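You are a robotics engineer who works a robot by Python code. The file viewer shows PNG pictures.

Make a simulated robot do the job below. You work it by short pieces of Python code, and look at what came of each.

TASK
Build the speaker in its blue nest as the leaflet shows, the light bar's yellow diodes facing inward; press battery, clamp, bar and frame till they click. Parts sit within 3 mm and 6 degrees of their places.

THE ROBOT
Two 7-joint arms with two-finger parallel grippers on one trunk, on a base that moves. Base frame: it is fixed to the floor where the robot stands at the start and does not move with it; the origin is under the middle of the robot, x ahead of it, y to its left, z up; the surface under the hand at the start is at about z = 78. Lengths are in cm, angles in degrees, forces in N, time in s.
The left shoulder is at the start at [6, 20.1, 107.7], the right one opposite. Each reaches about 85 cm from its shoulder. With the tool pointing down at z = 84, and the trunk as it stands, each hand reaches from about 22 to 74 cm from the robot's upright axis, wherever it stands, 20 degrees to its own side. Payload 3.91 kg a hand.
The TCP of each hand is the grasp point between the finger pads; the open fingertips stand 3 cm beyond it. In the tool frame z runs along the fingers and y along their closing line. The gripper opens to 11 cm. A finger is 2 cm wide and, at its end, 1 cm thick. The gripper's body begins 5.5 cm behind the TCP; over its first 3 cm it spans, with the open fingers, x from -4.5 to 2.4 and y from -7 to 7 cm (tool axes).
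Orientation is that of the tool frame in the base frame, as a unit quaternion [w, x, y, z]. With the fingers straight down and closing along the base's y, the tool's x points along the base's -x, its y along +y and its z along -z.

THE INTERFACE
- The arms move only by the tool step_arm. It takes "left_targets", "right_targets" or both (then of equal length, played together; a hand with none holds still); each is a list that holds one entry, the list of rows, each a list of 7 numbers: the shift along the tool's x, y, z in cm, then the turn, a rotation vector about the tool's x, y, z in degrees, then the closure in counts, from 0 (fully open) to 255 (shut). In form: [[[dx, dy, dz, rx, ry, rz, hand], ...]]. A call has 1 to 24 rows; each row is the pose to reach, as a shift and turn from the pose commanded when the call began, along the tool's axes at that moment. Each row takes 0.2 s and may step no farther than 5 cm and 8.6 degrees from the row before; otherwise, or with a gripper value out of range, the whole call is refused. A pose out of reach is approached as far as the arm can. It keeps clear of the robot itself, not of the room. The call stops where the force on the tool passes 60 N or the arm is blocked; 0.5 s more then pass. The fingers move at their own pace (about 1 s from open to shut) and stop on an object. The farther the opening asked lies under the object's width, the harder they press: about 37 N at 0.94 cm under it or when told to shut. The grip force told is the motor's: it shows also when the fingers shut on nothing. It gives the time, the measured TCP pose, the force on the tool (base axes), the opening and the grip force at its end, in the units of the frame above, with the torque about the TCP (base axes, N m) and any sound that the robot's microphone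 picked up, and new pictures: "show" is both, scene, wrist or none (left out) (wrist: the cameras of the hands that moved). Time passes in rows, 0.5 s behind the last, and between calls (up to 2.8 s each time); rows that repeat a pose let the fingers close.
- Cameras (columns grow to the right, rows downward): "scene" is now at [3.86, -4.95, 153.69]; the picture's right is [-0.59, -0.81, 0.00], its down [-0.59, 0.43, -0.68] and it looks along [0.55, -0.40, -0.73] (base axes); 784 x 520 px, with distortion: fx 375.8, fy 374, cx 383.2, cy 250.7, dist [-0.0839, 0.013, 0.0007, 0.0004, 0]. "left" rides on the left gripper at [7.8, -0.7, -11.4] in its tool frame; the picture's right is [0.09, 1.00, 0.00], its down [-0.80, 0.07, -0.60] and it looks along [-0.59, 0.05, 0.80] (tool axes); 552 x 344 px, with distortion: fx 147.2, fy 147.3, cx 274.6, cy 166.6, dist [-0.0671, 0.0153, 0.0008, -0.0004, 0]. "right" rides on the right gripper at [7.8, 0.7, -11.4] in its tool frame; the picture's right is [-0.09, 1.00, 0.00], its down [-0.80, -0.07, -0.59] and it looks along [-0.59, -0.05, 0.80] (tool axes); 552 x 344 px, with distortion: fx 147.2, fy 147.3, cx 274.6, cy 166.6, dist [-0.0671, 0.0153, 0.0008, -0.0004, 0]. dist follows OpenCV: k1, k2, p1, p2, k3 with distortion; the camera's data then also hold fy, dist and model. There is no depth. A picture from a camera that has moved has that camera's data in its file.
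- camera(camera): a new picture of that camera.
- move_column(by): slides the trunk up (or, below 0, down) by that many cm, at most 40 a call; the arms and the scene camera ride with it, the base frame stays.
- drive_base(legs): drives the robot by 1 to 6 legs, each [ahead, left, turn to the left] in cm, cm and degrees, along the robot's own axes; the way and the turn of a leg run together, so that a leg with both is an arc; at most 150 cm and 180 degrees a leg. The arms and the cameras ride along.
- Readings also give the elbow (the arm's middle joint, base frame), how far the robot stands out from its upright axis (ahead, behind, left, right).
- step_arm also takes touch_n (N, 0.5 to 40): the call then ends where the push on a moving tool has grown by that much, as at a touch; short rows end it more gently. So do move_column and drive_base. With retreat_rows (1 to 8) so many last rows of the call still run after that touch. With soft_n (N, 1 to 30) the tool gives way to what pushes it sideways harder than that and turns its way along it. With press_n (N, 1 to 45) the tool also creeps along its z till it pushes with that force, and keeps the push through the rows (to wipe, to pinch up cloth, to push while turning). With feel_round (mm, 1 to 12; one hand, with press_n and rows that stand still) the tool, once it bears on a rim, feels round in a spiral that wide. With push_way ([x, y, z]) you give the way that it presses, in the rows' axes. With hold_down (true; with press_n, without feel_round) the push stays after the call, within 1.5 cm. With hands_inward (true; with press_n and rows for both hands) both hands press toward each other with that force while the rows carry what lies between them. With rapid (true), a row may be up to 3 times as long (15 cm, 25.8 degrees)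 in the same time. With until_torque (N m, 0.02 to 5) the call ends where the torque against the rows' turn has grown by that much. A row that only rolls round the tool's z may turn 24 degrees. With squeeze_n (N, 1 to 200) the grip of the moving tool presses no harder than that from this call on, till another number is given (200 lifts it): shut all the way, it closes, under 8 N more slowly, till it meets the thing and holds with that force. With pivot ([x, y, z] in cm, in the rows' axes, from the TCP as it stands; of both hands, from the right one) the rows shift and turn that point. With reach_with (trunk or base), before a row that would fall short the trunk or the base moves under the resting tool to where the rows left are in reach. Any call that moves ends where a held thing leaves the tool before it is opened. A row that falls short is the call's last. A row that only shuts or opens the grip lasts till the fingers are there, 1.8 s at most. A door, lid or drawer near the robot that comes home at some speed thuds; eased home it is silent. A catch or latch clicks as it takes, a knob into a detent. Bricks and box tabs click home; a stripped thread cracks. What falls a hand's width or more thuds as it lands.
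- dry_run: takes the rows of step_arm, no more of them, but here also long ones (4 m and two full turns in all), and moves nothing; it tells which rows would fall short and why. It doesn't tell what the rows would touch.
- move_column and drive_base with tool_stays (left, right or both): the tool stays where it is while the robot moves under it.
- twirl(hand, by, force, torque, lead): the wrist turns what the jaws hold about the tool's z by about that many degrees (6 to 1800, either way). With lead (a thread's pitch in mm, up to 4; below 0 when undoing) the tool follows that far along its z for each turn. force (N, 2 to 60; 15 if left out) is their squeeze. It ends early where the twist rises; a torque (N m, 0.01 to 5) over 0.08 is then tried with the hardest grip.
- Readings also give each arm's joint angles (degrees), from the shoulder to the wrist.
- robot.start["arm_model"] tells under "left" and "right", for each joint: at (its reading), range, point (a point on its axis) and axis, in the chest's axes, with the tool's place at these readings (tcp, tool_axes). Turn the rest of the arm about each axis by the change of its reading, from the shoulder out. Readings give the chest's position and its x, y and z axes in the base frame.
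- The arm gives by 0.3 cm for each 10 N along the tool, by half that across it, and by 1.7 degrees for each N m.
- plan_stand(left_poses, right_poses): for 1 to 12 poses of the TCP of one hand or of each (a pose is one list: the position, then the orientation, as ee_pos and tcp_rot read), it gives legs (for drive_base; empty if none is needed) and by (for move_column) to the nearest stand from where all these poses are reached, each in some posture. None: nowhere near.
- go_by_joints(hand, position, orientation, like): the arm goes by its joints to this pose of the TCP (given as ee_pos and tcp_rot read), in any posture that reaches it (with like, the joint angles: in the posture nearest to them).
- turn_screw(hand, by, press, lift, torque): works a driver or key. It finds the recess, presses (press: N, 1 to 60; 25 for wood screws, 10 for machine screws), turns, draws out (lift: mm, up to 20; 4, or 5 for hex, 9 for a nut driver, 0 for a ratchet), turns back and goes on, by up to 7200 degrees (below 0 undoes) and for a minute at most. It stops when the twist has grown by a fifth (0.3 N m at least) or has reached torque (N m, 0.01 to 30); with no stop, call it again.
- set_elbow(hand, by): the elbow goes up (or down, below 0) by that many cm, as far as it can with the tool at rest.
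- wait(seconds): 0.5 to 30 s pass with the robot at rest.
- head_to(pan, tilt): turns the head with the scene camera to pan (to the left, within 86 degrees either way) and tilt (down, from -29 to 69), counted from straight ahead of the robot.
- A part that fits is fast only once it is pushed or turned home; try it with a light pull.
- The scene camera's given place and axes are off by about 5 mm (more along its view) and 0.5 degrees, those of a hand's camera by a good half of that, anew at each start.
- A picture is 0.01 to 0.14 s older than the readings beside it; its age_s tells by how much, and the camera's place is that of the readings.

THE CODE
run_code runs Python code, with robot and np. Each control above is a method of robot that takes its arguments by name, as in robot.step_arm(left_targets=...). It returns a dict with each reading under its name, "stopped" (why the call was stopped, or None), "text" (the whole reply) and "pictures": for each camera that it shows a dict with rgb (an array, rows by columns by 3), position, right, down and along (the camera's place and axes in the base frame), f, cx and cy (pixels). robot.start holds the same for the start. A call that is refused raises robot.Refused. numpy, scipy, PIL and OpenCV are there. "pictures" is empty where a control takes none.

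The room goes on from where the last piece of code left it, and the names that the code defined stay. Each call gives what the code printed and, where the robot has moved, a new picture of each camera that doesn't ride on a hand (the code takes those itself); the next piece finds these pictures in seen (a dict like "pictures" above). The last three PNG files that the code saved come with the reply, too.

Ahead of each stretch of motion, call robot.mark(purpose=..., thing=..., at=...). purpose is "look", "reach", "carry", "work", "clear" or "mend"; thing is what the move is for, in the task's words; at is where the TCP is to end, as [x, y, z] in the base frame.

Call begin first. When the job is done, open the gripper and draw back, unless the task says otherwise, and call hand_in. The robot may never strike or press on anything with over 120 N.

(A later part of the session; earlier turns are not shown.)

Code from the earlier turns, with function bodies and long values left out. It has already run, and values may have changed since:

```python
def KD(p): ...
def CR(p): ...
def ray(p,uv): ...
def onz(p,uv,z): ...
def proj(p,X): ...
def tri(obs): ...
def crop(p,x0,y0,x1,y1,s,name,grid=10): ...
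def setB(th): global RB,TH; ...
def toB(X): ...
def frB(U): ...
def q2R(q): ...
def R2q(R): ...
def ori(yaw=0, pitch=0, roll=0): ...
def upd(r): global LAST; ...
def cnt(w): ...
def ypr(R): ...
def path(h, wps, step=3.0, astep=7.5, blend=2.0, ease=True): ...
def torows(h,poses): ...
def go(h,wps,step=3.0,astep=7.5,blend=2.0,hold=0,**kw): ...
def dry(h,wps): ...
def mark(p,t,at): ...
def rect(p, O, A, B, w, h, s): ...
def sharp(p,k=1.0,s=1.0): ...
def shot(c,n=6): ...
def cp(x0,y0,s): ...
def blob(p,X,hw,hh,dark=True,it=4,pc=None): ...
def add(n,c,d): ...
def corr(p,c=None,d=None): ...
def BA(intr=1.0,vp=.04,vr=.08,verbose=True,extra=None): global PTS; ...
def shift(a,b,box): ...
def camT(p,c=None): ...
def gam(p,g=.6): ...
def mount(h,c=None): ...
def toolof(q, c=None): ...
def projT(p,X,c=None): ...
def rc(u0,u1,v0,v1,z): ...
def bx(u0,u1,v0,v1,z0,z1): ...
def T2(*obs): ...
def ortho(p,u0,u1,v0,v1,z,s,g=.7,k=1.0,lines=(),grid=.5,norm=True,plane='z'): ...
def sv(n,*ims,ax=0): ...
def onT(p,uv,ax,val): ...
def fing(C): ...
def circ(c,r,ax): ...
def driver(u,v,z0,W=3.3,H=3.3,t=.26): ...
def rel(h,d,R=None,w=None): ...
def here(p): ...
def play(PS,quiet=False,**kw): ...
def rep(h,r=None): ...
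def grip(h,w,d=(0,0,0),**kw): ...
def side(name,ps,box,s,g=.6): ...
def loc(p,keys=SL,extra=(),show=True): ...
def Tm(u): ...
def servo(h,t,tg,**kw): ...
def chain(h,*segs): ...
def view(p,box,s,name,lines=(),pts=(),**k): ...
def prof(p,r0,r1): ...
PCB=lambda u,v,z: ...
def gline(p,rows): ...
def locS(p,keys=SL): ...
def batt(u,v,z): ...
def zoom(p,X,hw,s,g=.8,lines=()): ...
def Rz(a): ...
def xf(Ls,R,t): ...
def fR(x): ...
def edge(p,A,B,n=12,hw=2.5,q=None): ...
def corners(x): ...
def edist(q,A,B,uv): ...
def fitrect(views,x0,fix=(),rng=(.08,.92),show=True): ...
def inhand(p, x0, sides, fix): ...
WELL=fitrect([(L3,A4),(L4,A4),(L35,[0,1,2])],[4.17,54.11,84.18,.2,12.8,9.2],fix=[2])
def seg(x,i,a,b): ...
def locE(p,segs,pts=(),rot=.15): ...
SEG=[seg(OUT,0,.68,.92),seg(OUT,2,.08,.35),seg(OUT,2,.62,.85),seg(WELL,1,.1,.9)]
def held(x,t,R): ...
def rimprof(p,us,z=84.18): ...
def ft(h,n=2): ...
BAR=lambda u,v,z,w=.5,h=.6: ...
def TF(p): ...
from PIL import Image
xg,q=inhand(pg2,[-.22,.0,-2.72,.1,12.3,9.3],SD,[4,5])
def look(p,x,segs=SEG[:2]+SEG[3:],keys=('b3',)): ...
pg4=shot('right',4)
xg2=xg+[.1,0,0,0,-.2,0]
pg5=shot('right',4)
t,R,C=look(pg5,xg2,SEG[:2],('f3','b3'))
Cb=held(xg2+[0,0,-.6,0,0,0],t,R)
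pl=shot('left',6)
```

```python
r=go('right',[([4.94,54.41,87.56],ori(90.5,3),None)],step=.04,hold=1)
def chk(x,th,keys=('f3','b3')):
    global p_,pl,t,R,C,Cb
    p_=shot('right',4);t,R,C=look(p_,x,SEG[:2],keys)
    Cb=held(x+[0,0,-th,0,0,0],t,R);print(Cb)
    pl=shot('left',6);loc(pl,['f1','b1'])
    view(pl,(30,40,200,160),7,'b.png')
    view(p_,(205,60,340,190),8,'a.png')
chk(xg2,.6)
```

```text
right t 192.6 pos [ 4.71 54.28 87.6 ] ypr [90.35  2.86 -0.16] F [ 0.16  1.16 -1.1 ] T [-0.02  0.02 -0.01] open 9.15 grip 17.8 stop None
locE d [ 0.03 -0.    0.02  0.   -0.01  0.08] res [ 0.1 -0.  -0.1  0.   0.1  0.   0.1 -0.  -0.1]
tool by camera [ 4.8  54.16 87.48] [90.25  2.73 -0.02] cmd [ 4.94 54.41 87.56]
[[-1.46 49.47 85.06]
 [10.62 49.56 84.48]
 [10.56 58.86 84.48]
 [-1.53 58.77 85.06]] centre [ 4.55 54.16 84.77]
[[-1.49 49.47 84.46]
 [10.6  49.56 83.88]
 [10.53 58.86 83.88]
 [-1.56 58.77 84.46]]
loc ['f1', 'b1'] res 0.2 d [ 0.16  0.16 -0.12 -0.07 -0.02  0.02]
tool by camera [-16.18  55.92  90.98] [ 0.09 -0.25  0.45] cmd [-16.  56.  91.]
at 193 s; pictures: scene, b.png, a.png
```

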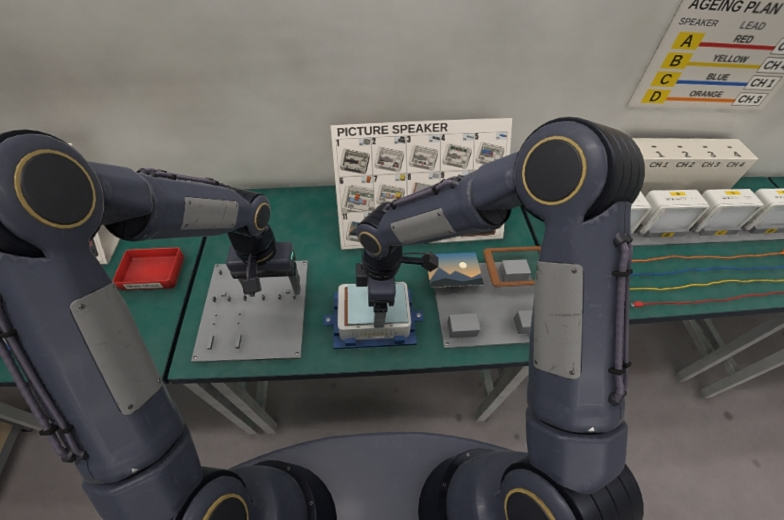

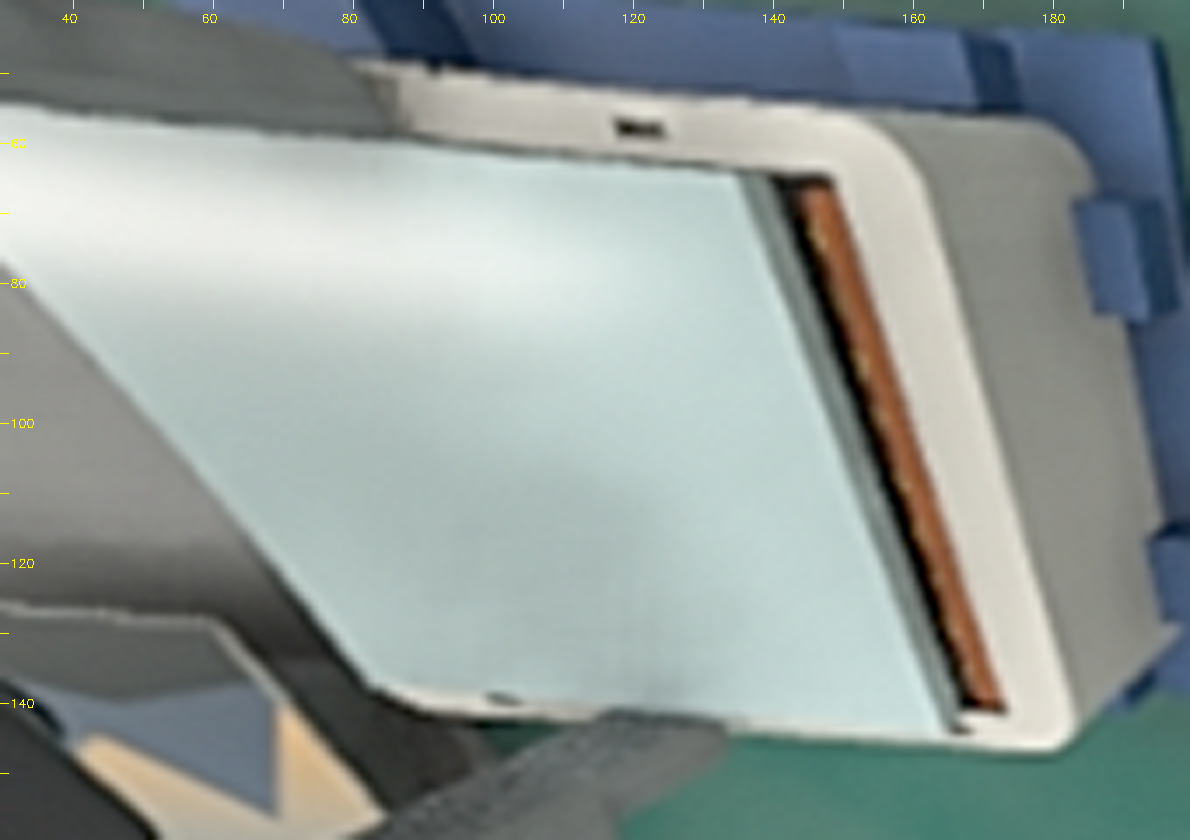

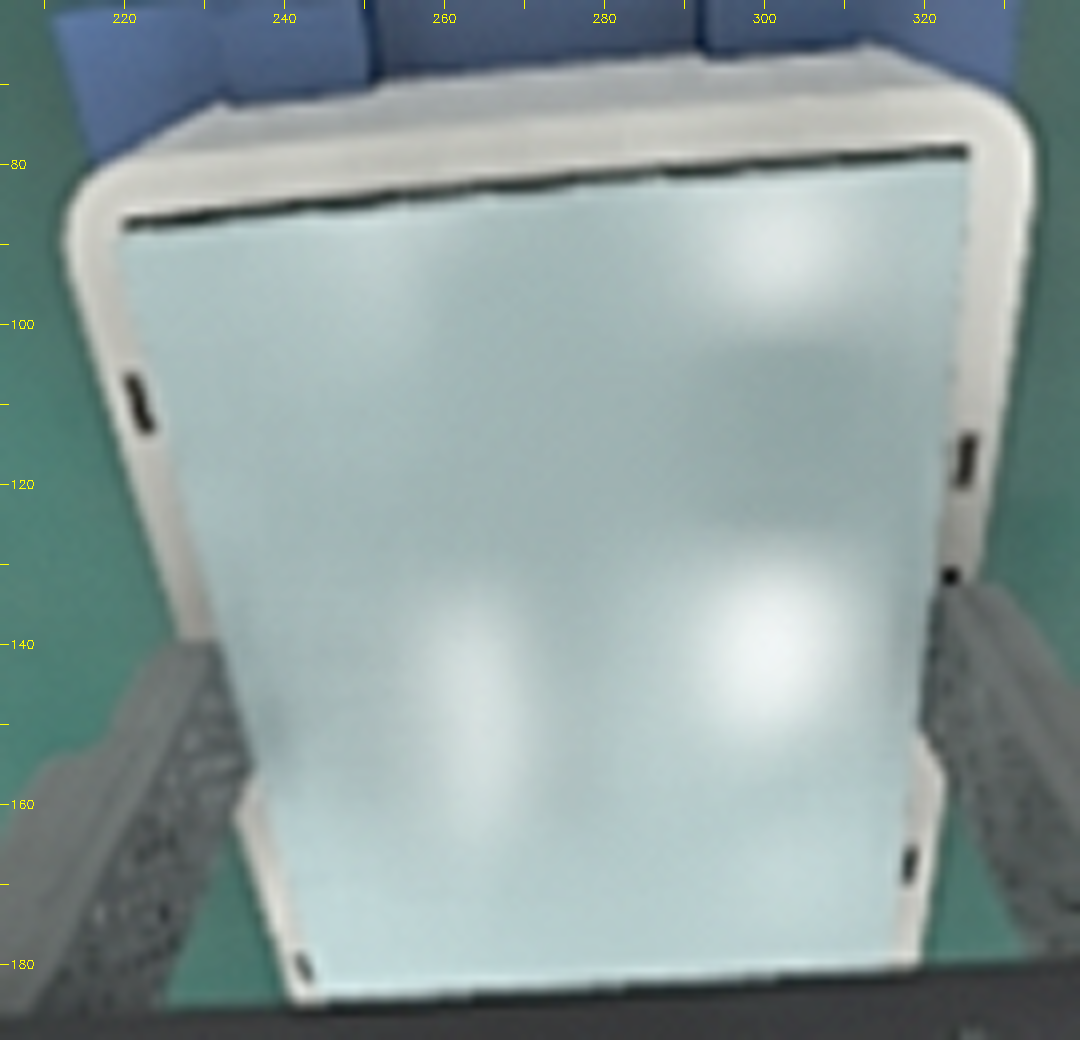

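```python
r=go('right',[([4.84,54.38,87.3],ori(90.5,.3),None)],step=.06,astep=.45,touch_n=4)
chk(xg2,.6)
```

```text
right t 194.2 pos [ 4.86 54.31 87.42] ypr [90.36  0.54 -0.19] F [-0.16  0.37 -0.5 ] T [ 0.01 -0.06  0.01] open 9.15 grip 18.1 stop None
locE d [-0.01 -0.1  -0.01  0.02  0.01 -0.02] res [ 0.1  0.  -0.1  0.   0.   0.1  0.  -0.  -0. ]
tool by camera [ 4.74 54.18 87.24] [90.25  0.35 -0.06] cmd [ 4.84 54.38 87.3 ]
[[-1.42 49.49 84.56]
 [10.68 49.57 84.49]
 [10.62 58.87 84.48]
 [-1.48 58.79 84.55]] centre [ 4.6  54.18 84.52]
[[-1.42 49.49 83.96]
 [10.68 49.57 83.89]
 [10.61 58.87 83.88]
 [-1.49 58.79 83.95]]
loc ['f1', 'b1'] res 0.1 d [ 0.08  0.11 -0.06 -0.05 -0.01  0.01]
tool by camera [-16.12  55.92  90.89] [ 0.11 -0.28  0.45] cmd [-16.  56.  91.]
at 194 s; pictures: scene, b.png, a.png
```

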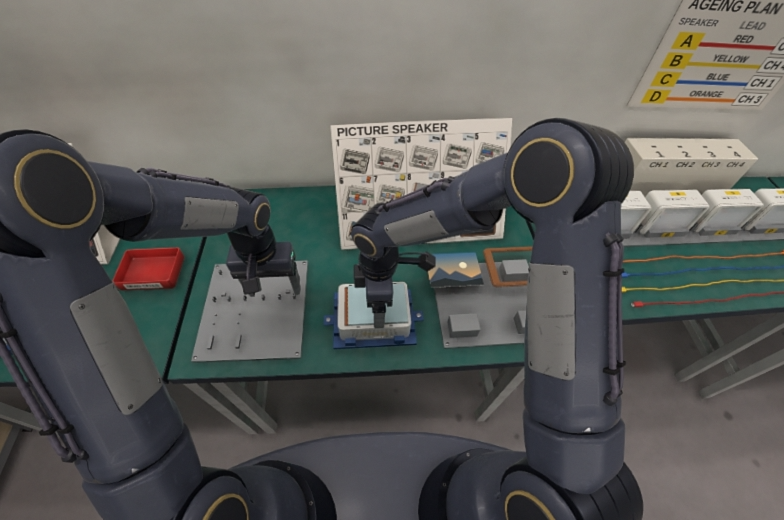

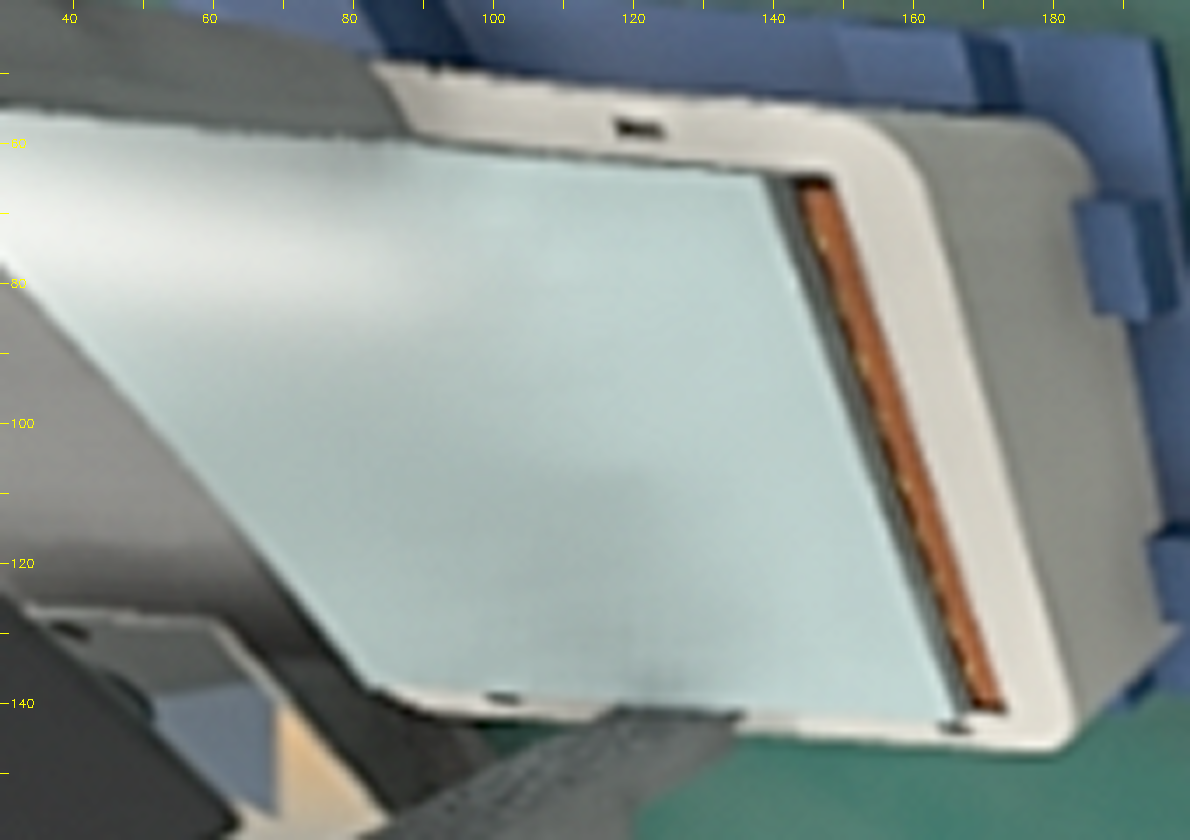

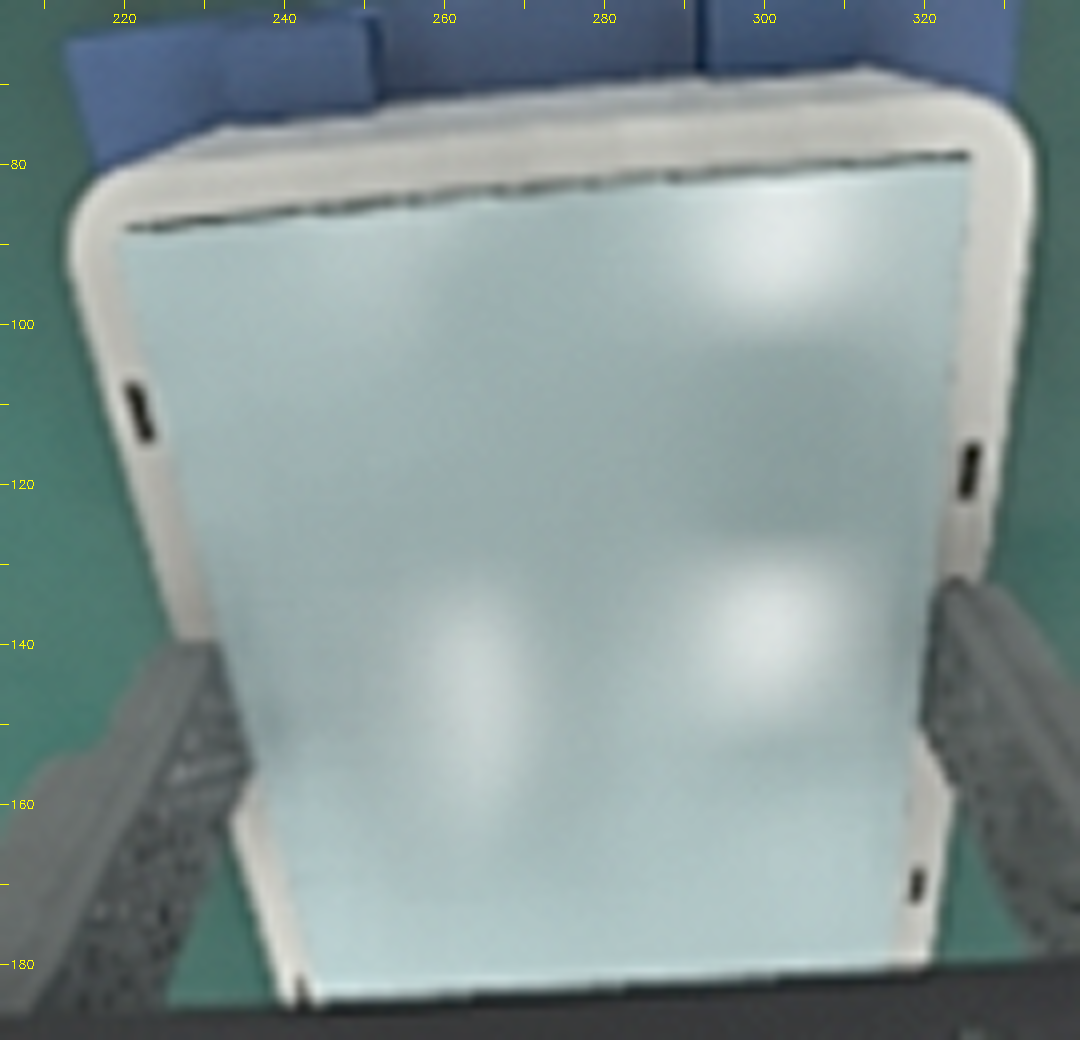

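```python
mark('clear','light guide',[4.84,54.38,87.3])
r=grip('right',10.3)
chk(xg2,.6)
print(fitrect([(p_,[(0,.7,.97),1,(2,.03,.3)]),(pl,[(0,.03,.3),3,(2,.7,.97)])],[4.6,54.15,84.05,.2,12.1,9.3],[4,5]))
```

```text
right t 195.0 pos [ 4.62 54.29 87.46] ypr [90.36  0.44 -0.26] F [-0.05  0.63 -0.2 ] T [0.01 0.02 0.  ] open 10.35 grip 0.1 stop None
   >> left_mean force: [0.12, 0.01, 0.27]
   >> right_mean force: [-0.18, 0.0, -0.01]
locE d [ 0.02 -0.01 -0.04  0.01  0.01 -0.  ] res [ 0.  -0.  -0.1  0.   0.1  0.   0.   0.  -0. ]
tool by camera [ 4.65 54.15 87.23] [90.24  0.32 -0.06] cmd [ 4.84 54.38 87.3 ]
[[-1.5  49.46 84.55]
 [10.6  49.54 84.48]
 [10.53 58.84 84.47]
 [-1.57 58.76 84.54]] centre [ 4.52 54.15 84.51]
[[-1.51 49.46 83.95]
 [10.59 49.54 83.88]
 [10.53 58.84 83.87]
 [-1.57 58.76 83.94]]
loc ['f1', 'b1'] res 0.04 d [ 0.05  0.09 -0.02 -0.01  0.01 -0.02]
tool by camera [-16.08  55.91  90.85] [ 0.14 -0.31  0.46] cmd [-16.  56.  91.]
rect [ 4.52 54.16 83.93  0.03 12.1   9.3 ] rms 0.27
[ 4.52 54.16 83.93  0.03 12.1   9.3 ]
at 195 s; pictures: scene, b.png, a.png
```

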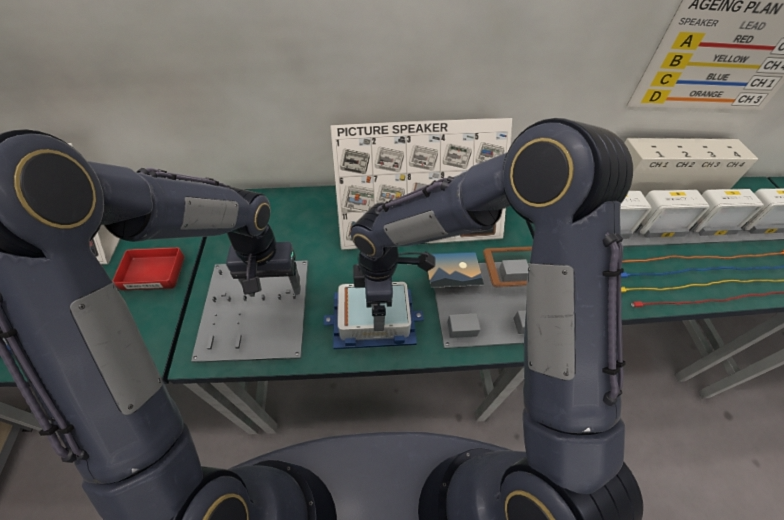

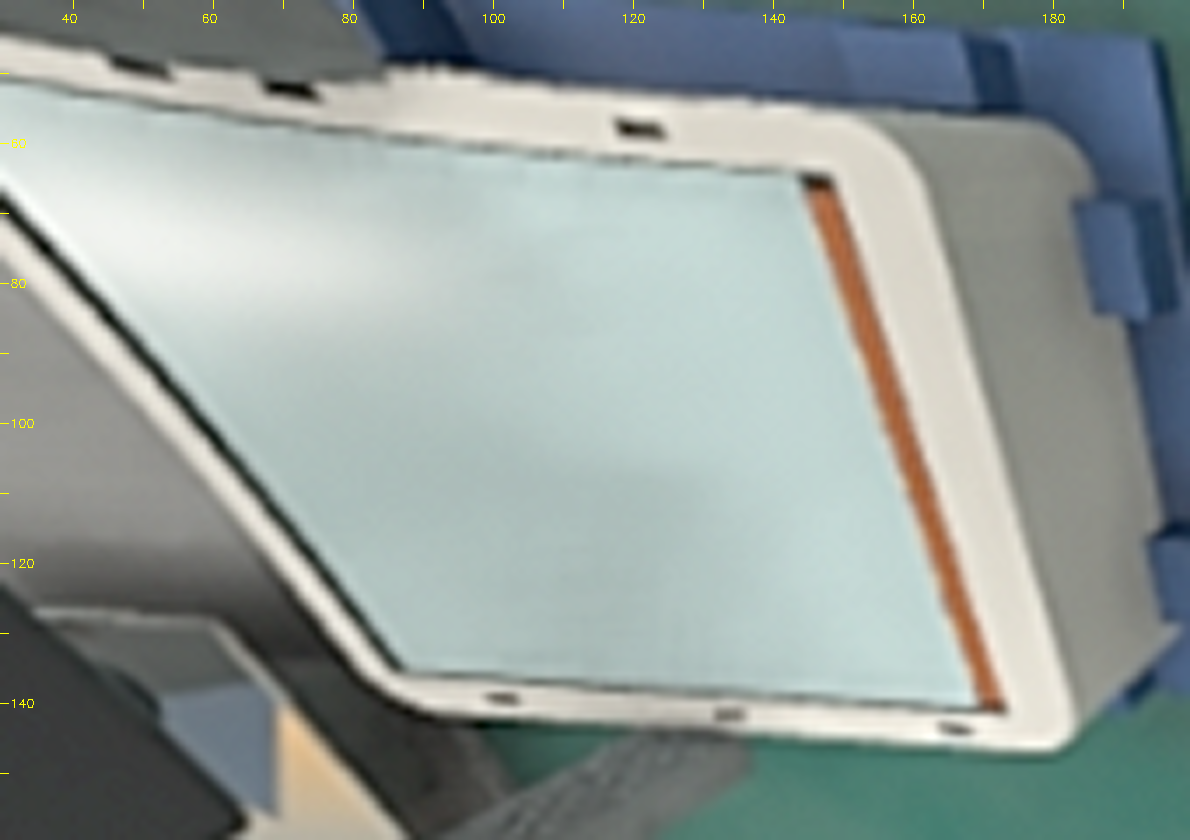

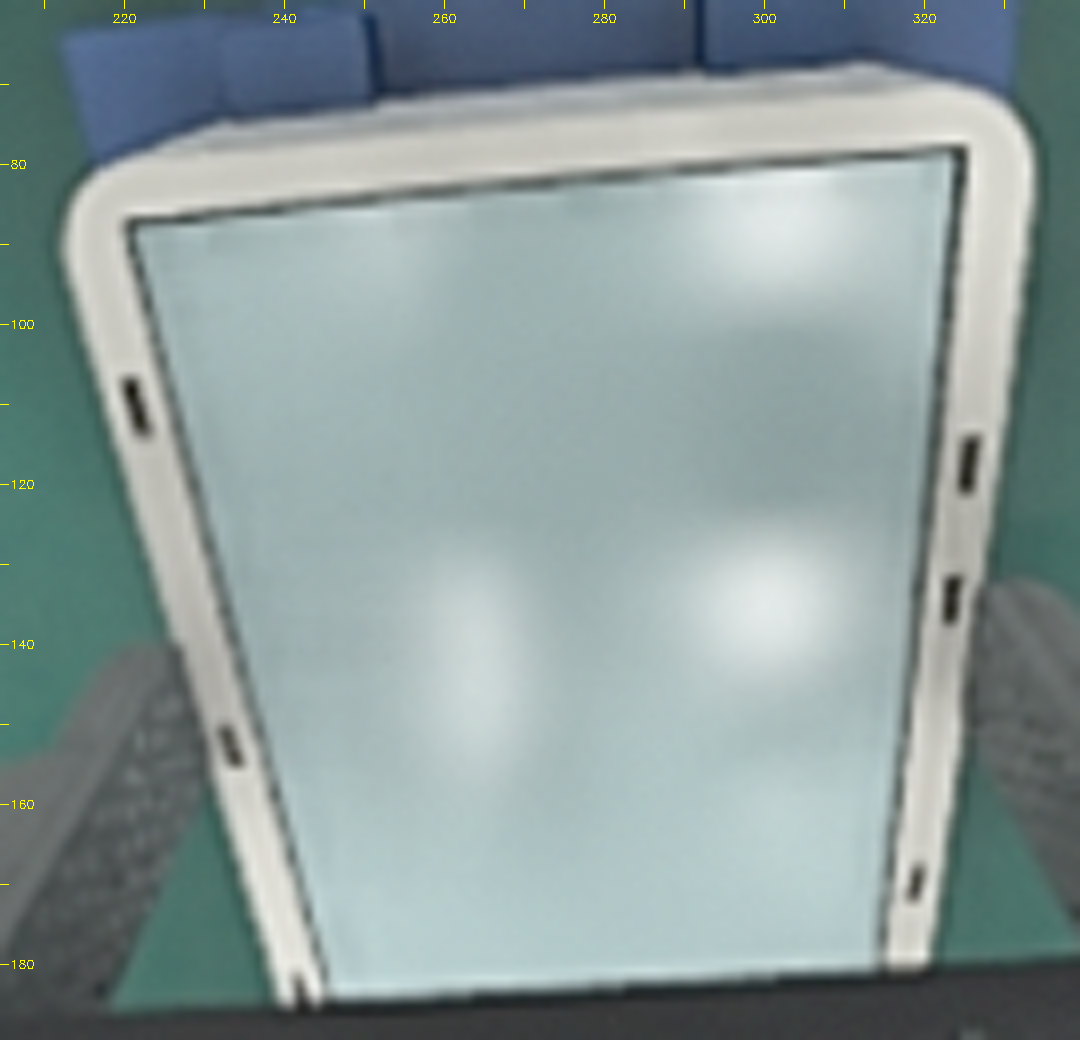

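```python
s=shot('scene',4)
ps_=[n for n in globals() if callable(globals()[n]) and not n.startswith('_')];print(ps_)
mark('reach','picture',[22.85,63.8,85.0])
ps=chain('right',([([4.84,54.38,88.3],None,None)],dict(step=1,ease=False)),
  ([([5.2,54.5,90.3],None,None),([22.4,63.6,90.0],ori(90.3),10.6),([22.85,63.85,87.8],None,None)],dict(step=2.8,blend=3)),
  ([([22.85,63.85,86.8],None,None)],dict(step=.5)))
r=play({'right':ps})
pp0=shot('right',4);here(pp0)
x,q=inhand(pp0,[0,0,-4.6,0,12.1,9.3],[0,1,2,3],[5])
view(pp0,(180,40,400,200),5,'a.png')
Image.fromarray(pp0['rgb']).resize((1104,688)).save('r.png')
```

```text
['c', 'Rot', 'Slerp', 'KD', 'CR', 'ray', 'onz', 'proj', 'tri', 'crop', 'setB', 'toB', 'frB', 'a', 'shot', 'q2R', 'R2q', 'ori', 'upd', 'cnt', 'ypr', 'rep', 'path', 'torows', 'play', 'go', 'dry', 'mark', 'rect', 'sharp', 'least_squares', 'cp', 'c3', 'c4', 'cS', 'blob', 'c1', 'cR', 'c5', 'c5b', 'cT', 'cF', 'add', 'corr', 'BA', 'shift', 'camT', 'gam', 'mount', 'toolof', 'projT', 'view', 'rc', 'bx', 'T2', 'ortho', 'sv', 'cD', 'onT', 'cA', 'c6', 'c6b', 'fing', 'circ', 'driver', 'rel', 'here', 'grip', 'side', 'c11', 'loc', 'Tm', 'servo', 'chain', 'prof', 'PCB', 'c21', 'c27', 'gline', 'locS', 'batt', 'zoom', 'Rz', 'xf', 'c5x', 'cr', 'cl', 'fR', 'edge', 'corners', 'edist', 'fitrect', 'inhand', 'seg', 'locE', 'held', 'rimprof', 'ft', 'BAR', 'TF', 'f', 'look', 'chk']
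right t 198.5 pos [22.71 63.74 86.97] ypr [90.36  0.06  0.32] F [ 0.09  0.04 -0.2 ] T [ 0.   -0.03  0.04] open 10.62 grip 0.2 stop None
tool by camera [22.72 63.51 86.94] [90.28 -0.01  0.27] cmd [22.85 63.85 86.8 ]
rect [-0.26  0.19 -4.94 -0.19 12.41  9.3 ] rms 0.42
at 199 s; pictures: scene, a.png, r.png
```

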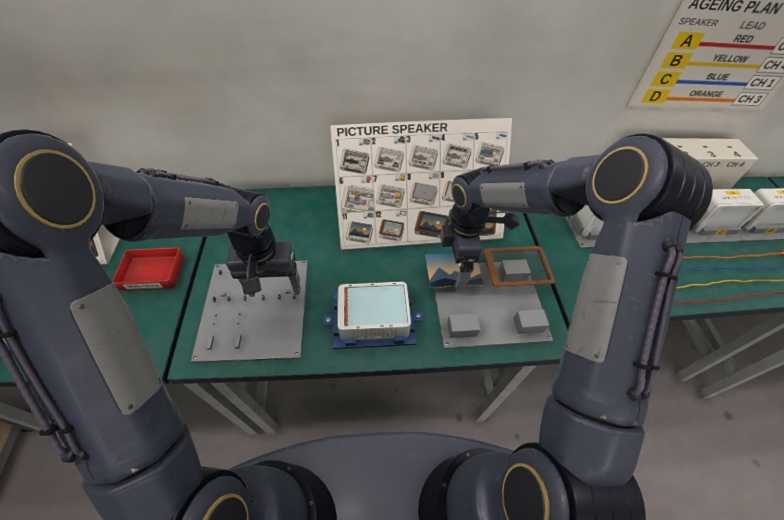

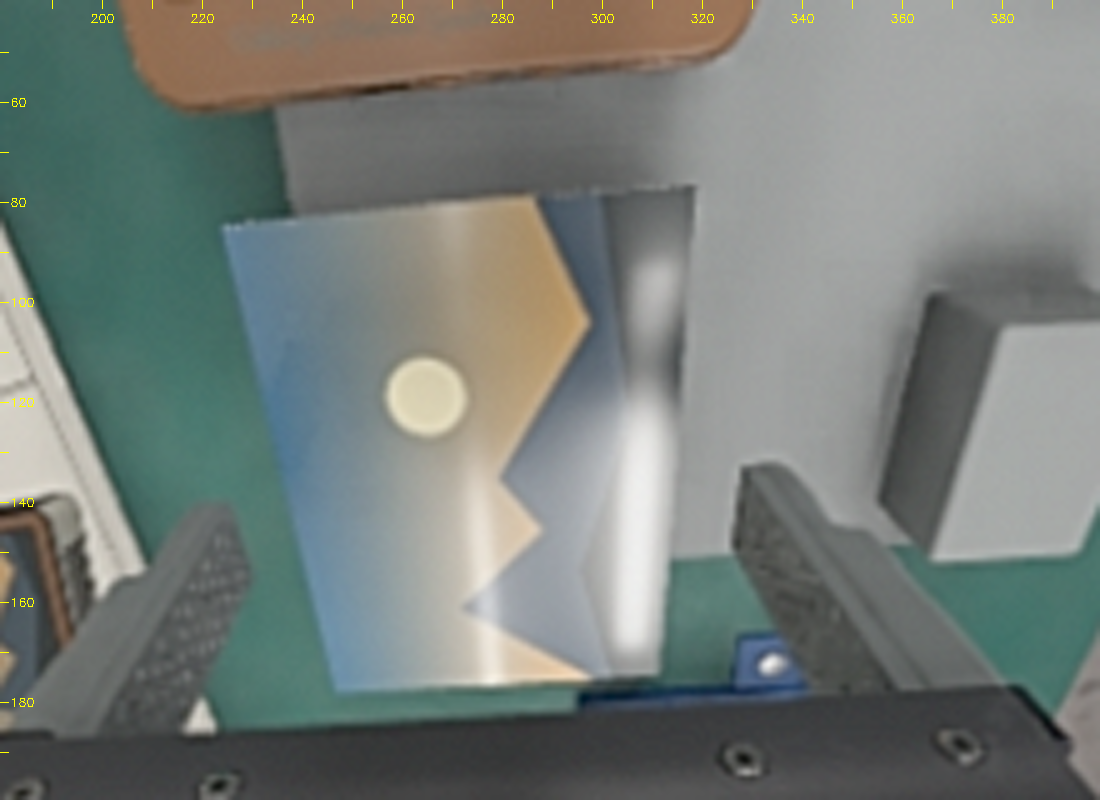

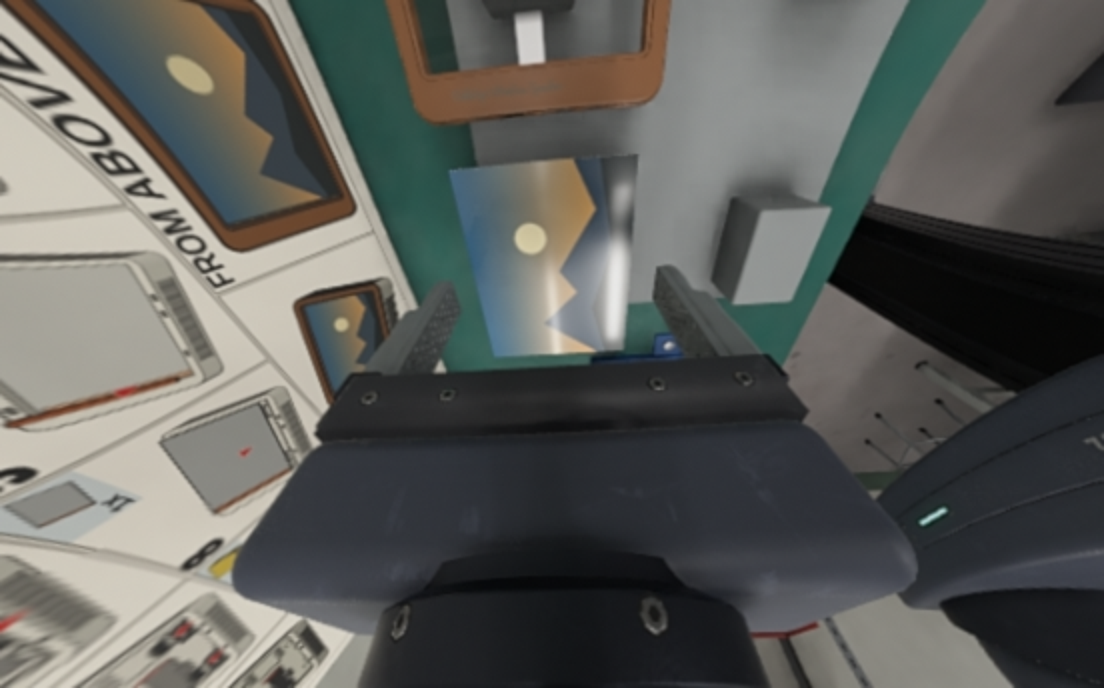

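```python
x,q=inhand(pp0,[-.15,.19,-4.94,0,12.2,9.3],[(0,.55,.97),(1,.3,.97),2,3],[5])
r=go('right',[([22.82,64.02,84.66],ori(90.25),10.2)],step=.6,touch_n=4)
pp1=shot('right',4);here(pp1)
SP=[(0,.7,.97),(1,.3,.97),(2,.03,.3),(0,.03,.25),(2,.75,.97)]
x,q=inhand(pp1,[-.1,0,-2.72,0,12.1,9.3],SP,[4,5])
view(pp1,(180,40,400,200),5,'a.png')
```

```text
rect [-0.22  0.16 -4.86 -0.21 12.35  9.3 ] rms 0.43
right t 199.9 pos [22.69 63.9  84.67] ypr [90.36  0.13  0.22] F [-0.03 -0.45  0.5 ] T [-0.02 -0.03  0.02] open 10.34 grip 0.1 stop None
tool by camera [22.5  63.91 84.4 ] [90.34 -0.09  0.26] cmd [22.82 64.02 84.66]
rect [ 0.1  -0.09 -2.49 -0.13 12.1   9.3 ] rms 0.06
at 200 s; pictures: scene, a.png
```

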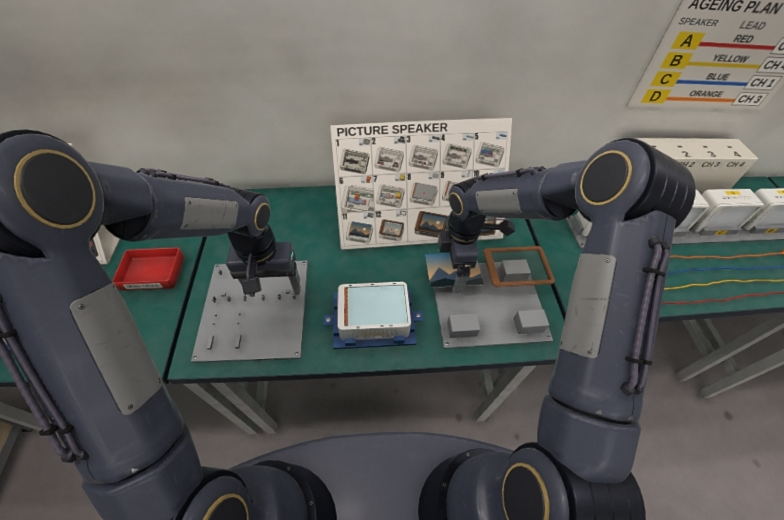

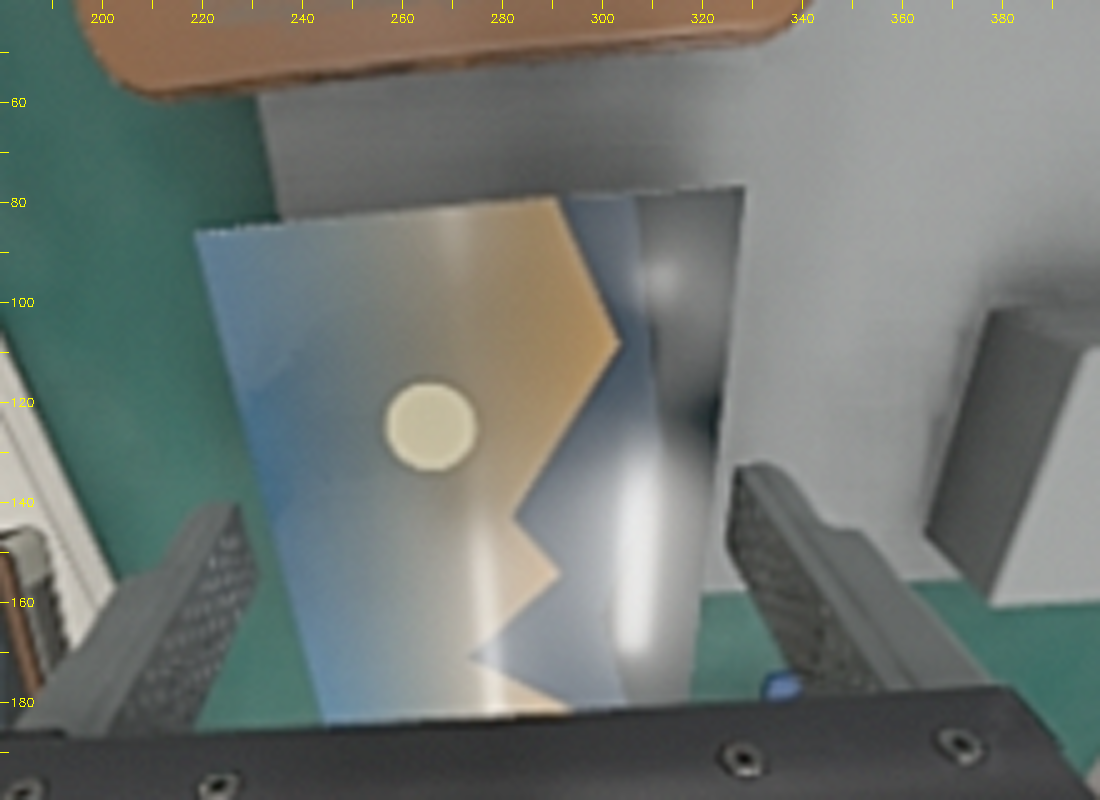

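```python
r=go('right',[([22.82,63.98,84.87],None,None)],step=.1)
pp2=shot('right',4);here(pp2)
x,q=inhand(pp2,[.05,0,-2.72,0,12.1,9.3],SP,[4,5])
```

```text
right t 200.9 pos [22.64 63.89 84.96] ypr [90.36  0.13  0.22] F [0.01 0.22 0.1 ] T [-0.01  0.02  0.04] open 10.34 grip 0.0 stop None
tool by camera [22.63 63.82 84.84] [90.19 -0.04  0.19] cmd [22.82 63.98 84.87]
rect [ 0.07 -0.07 -2.79 -0.09 12.1   9.3 ] rms 0.07
at 201 s; pictures: scene
```

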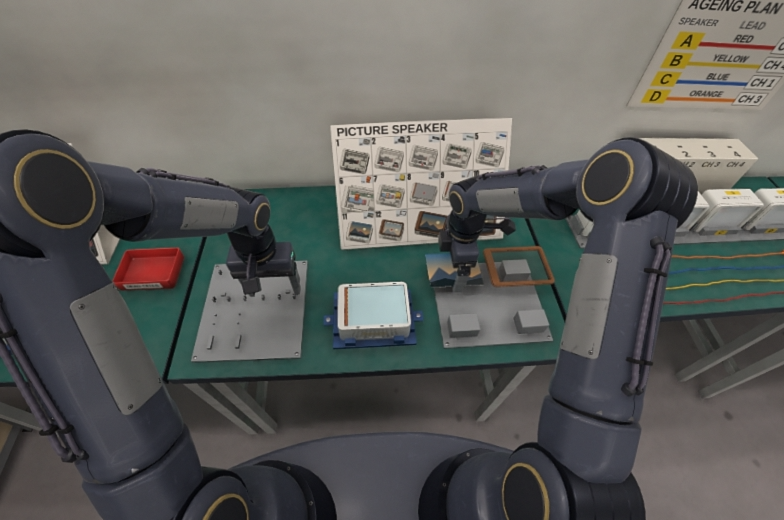

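```python
r=grip('right',8.0,squeeze_n=14)
pp3=shot('right',4);here(pp3)
xp,q=inhand(pp3,[.05,0,-2.78,0,12.1,9.3],SP,[4,5])
view(pp3,(180,40,400,200),5,'a.png')
```

```text
right t 202.8 pos [22.62 63.87 84.98] ypr [89.94  0.1   0.06] F [ 0.46 -0.56  1.2 ] T [-0.06  0.01  0.02] open 9.17 grip 10.7 stop None
   >> left_mean force: [0.1, 0.19, 0.05]
   >> right_mean force: [0.08, 0.03, 0.61]
tool by camera [22.61 63.83 84.78] [89.9  -0.05  0.24] cmd [22.82 63.98 84.87]
rect [ 0.09  0.02 -2.8   0.19 12.1   9.3 ] rms 0.08
at 203 s; pictures: scene, a.png
```

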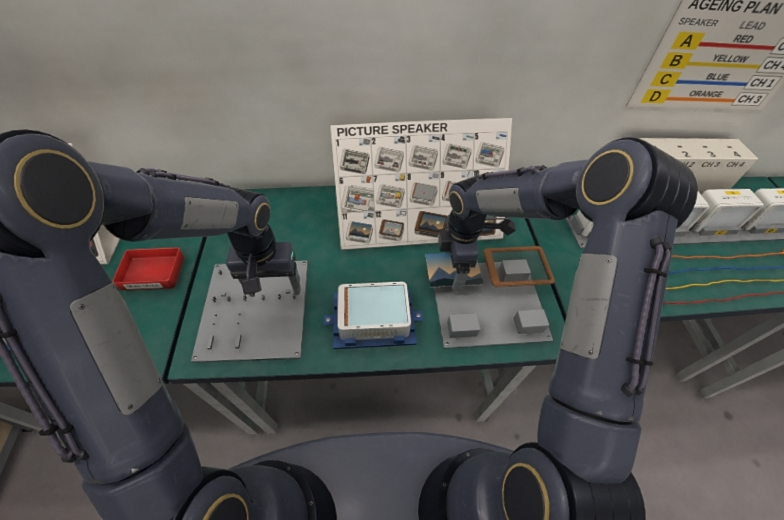

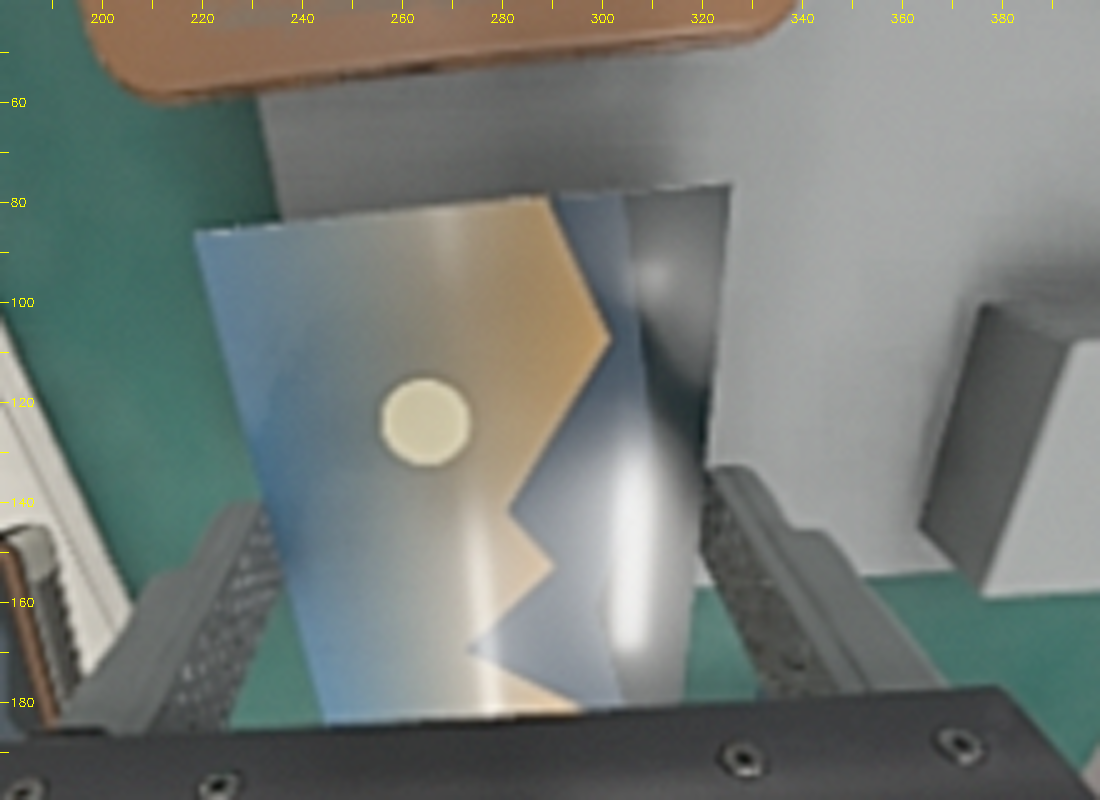

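```python
mark('carry','picture',[4.65,54.35,87.25])
r=go('right',[([22.82,63.98,85.7],None,None)],step=.35)
pp4=shot('right',4);here(pp4)
xp,q=inhand(pp4,[.05,0,-2.78,0,12.1,9.3],SP,[4,5])
print(inhand(pp0,[-.15,.19,-4.94,0,12.2,9.3],[(0,.7,.97),(1,.3,.97),(2,.03,.97),(3,.05,.5)],[5])[0])
view(pp4,(180,0,400,200),5,'a.png')
```

```text
right t 204.1 pos [22.6  63.71 85.67] ypr [89.94  0.25  0.03] F [-0.37 -0.16 -0.3 ] T [-0.04  0.01  0.02] open 9.17 grip 10.9 stop None
tool by camera [22.59 63.77 85.65] [89.96  0.08  0.02] cmd [22.82 63.98 85.7 ]
rect [ 0.09  0.01 -2.8   0.22 12.1   9.3 ] rms 0.07
rect [-0.21  0.16 -4.85 -0.18 12.33  9.3 ] rms 0.25
[-0.21  0.16 -4.85 -0.18 12.33  9.3 ]
at 204 s; pictures: scene, a.png
```

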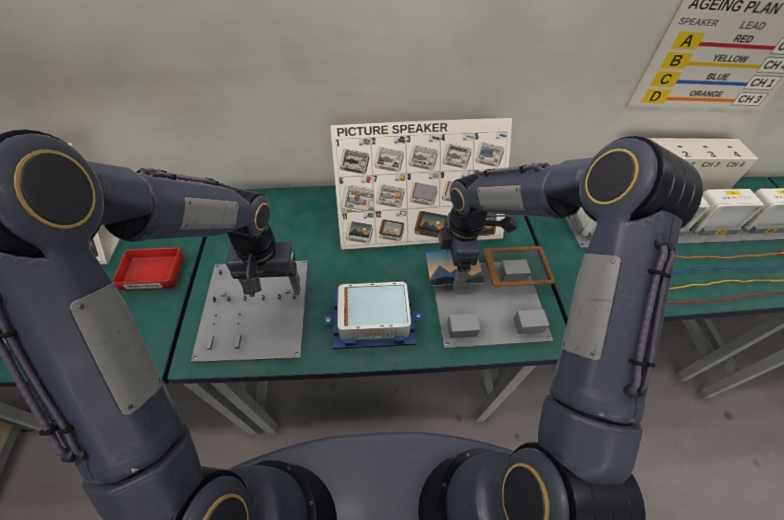

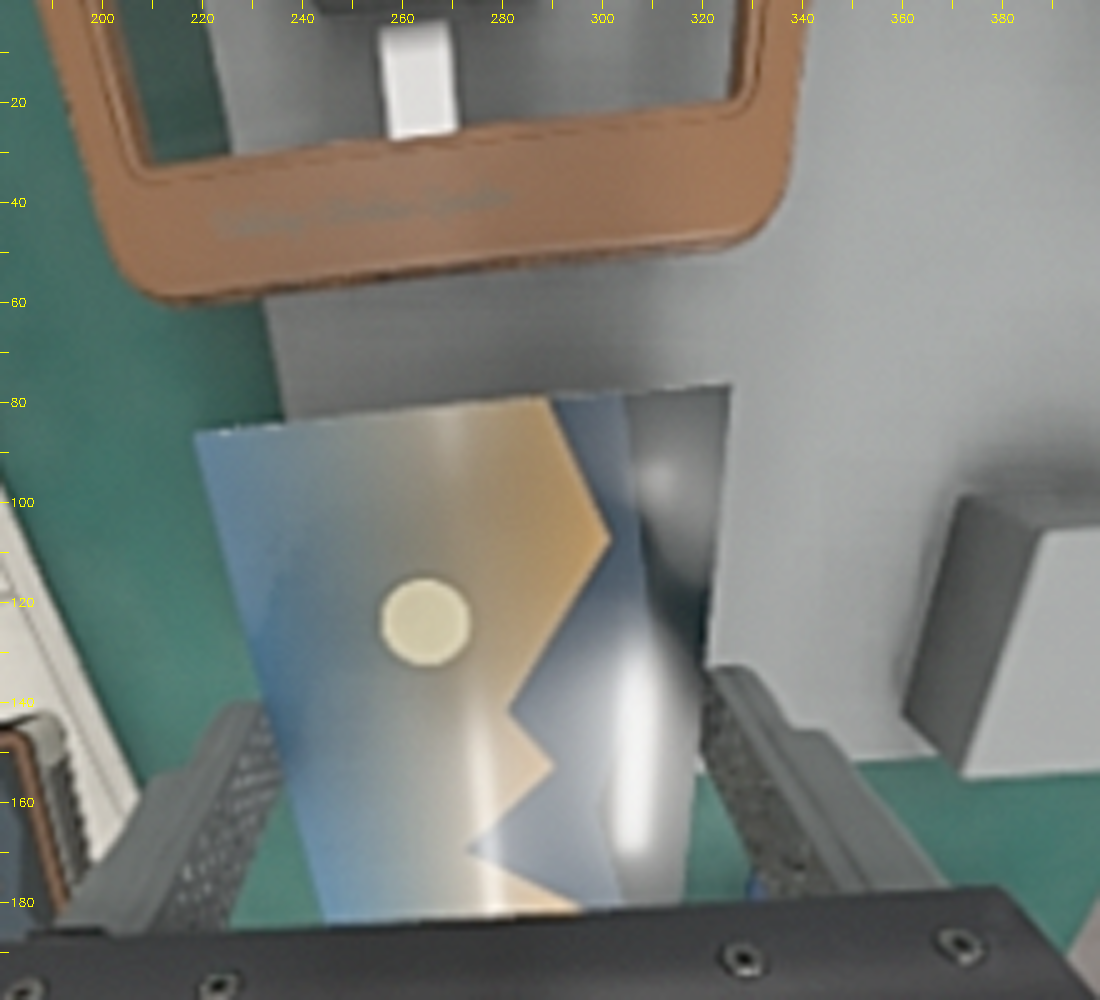

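```python
ps=chain('right',([([22.6,63.85,89.5],None,None),([5.2,54.6,89.5],ori(90.4,2.4),None),([4.7,54.35,88.6],None,None)],dict(step=2.2,blend=3)),
  ([([4.7,54.35,87.8],None,None)],dict(step=.25)))
r=play({'right':ps})
chk(xp,.1,('b3',))
print(inhand(p_,xp,SP,[4,5])[0])
```

```text
right t 208.9 pos [ 4.42 54.15 88.06] ypr [89.94  2.32  0.02] F [ 0.53  0.55 -1.8 ] T [ 0.02  0.02 -0.01] open 9.17 grip 10.8 stop None
locE d [-0.03 -0.08 -0.12  0.04 -0.   -0.  ] res [ 0.  -0.1 -0.   0.2  0.1 -0.4  0. ]
tool by camera [ 4.52 54.11 87.82] [90.04  2.29  0.11] cmd [ 4.7  54.35 87.8 ]
[[-1.53 49.45 85.25]
 [10.56 49.51 84.76]
 [10.52 58.81 84.78]
 [-1.57 58.75 85.26]] centre [ 4.49 54.13 85.01]
[[-1.54 49.45 85.15]
 [10.55 49.51 84.66]
 [10.51 58.81 84.68]
 [-1.58 58.75 85.16]]
loc ['f1', 'b1'] res 0.99 d [ 0.25  0.17 -0.16  0.06  0.07 -0.12]
tool by camera [-16.29  55.86  91.  ] [ 0.26 -0.38  0.48] cmd [-16.  56.  91.]
rect [ 0.36  0.2  -2.16  0.58 12.1   9.3 ] rms 0.22
[ 0.36  0.2  -2.16  0.58 12.1   9.3 ]
at 209 s; pictures: scene, b.png, a.png
```

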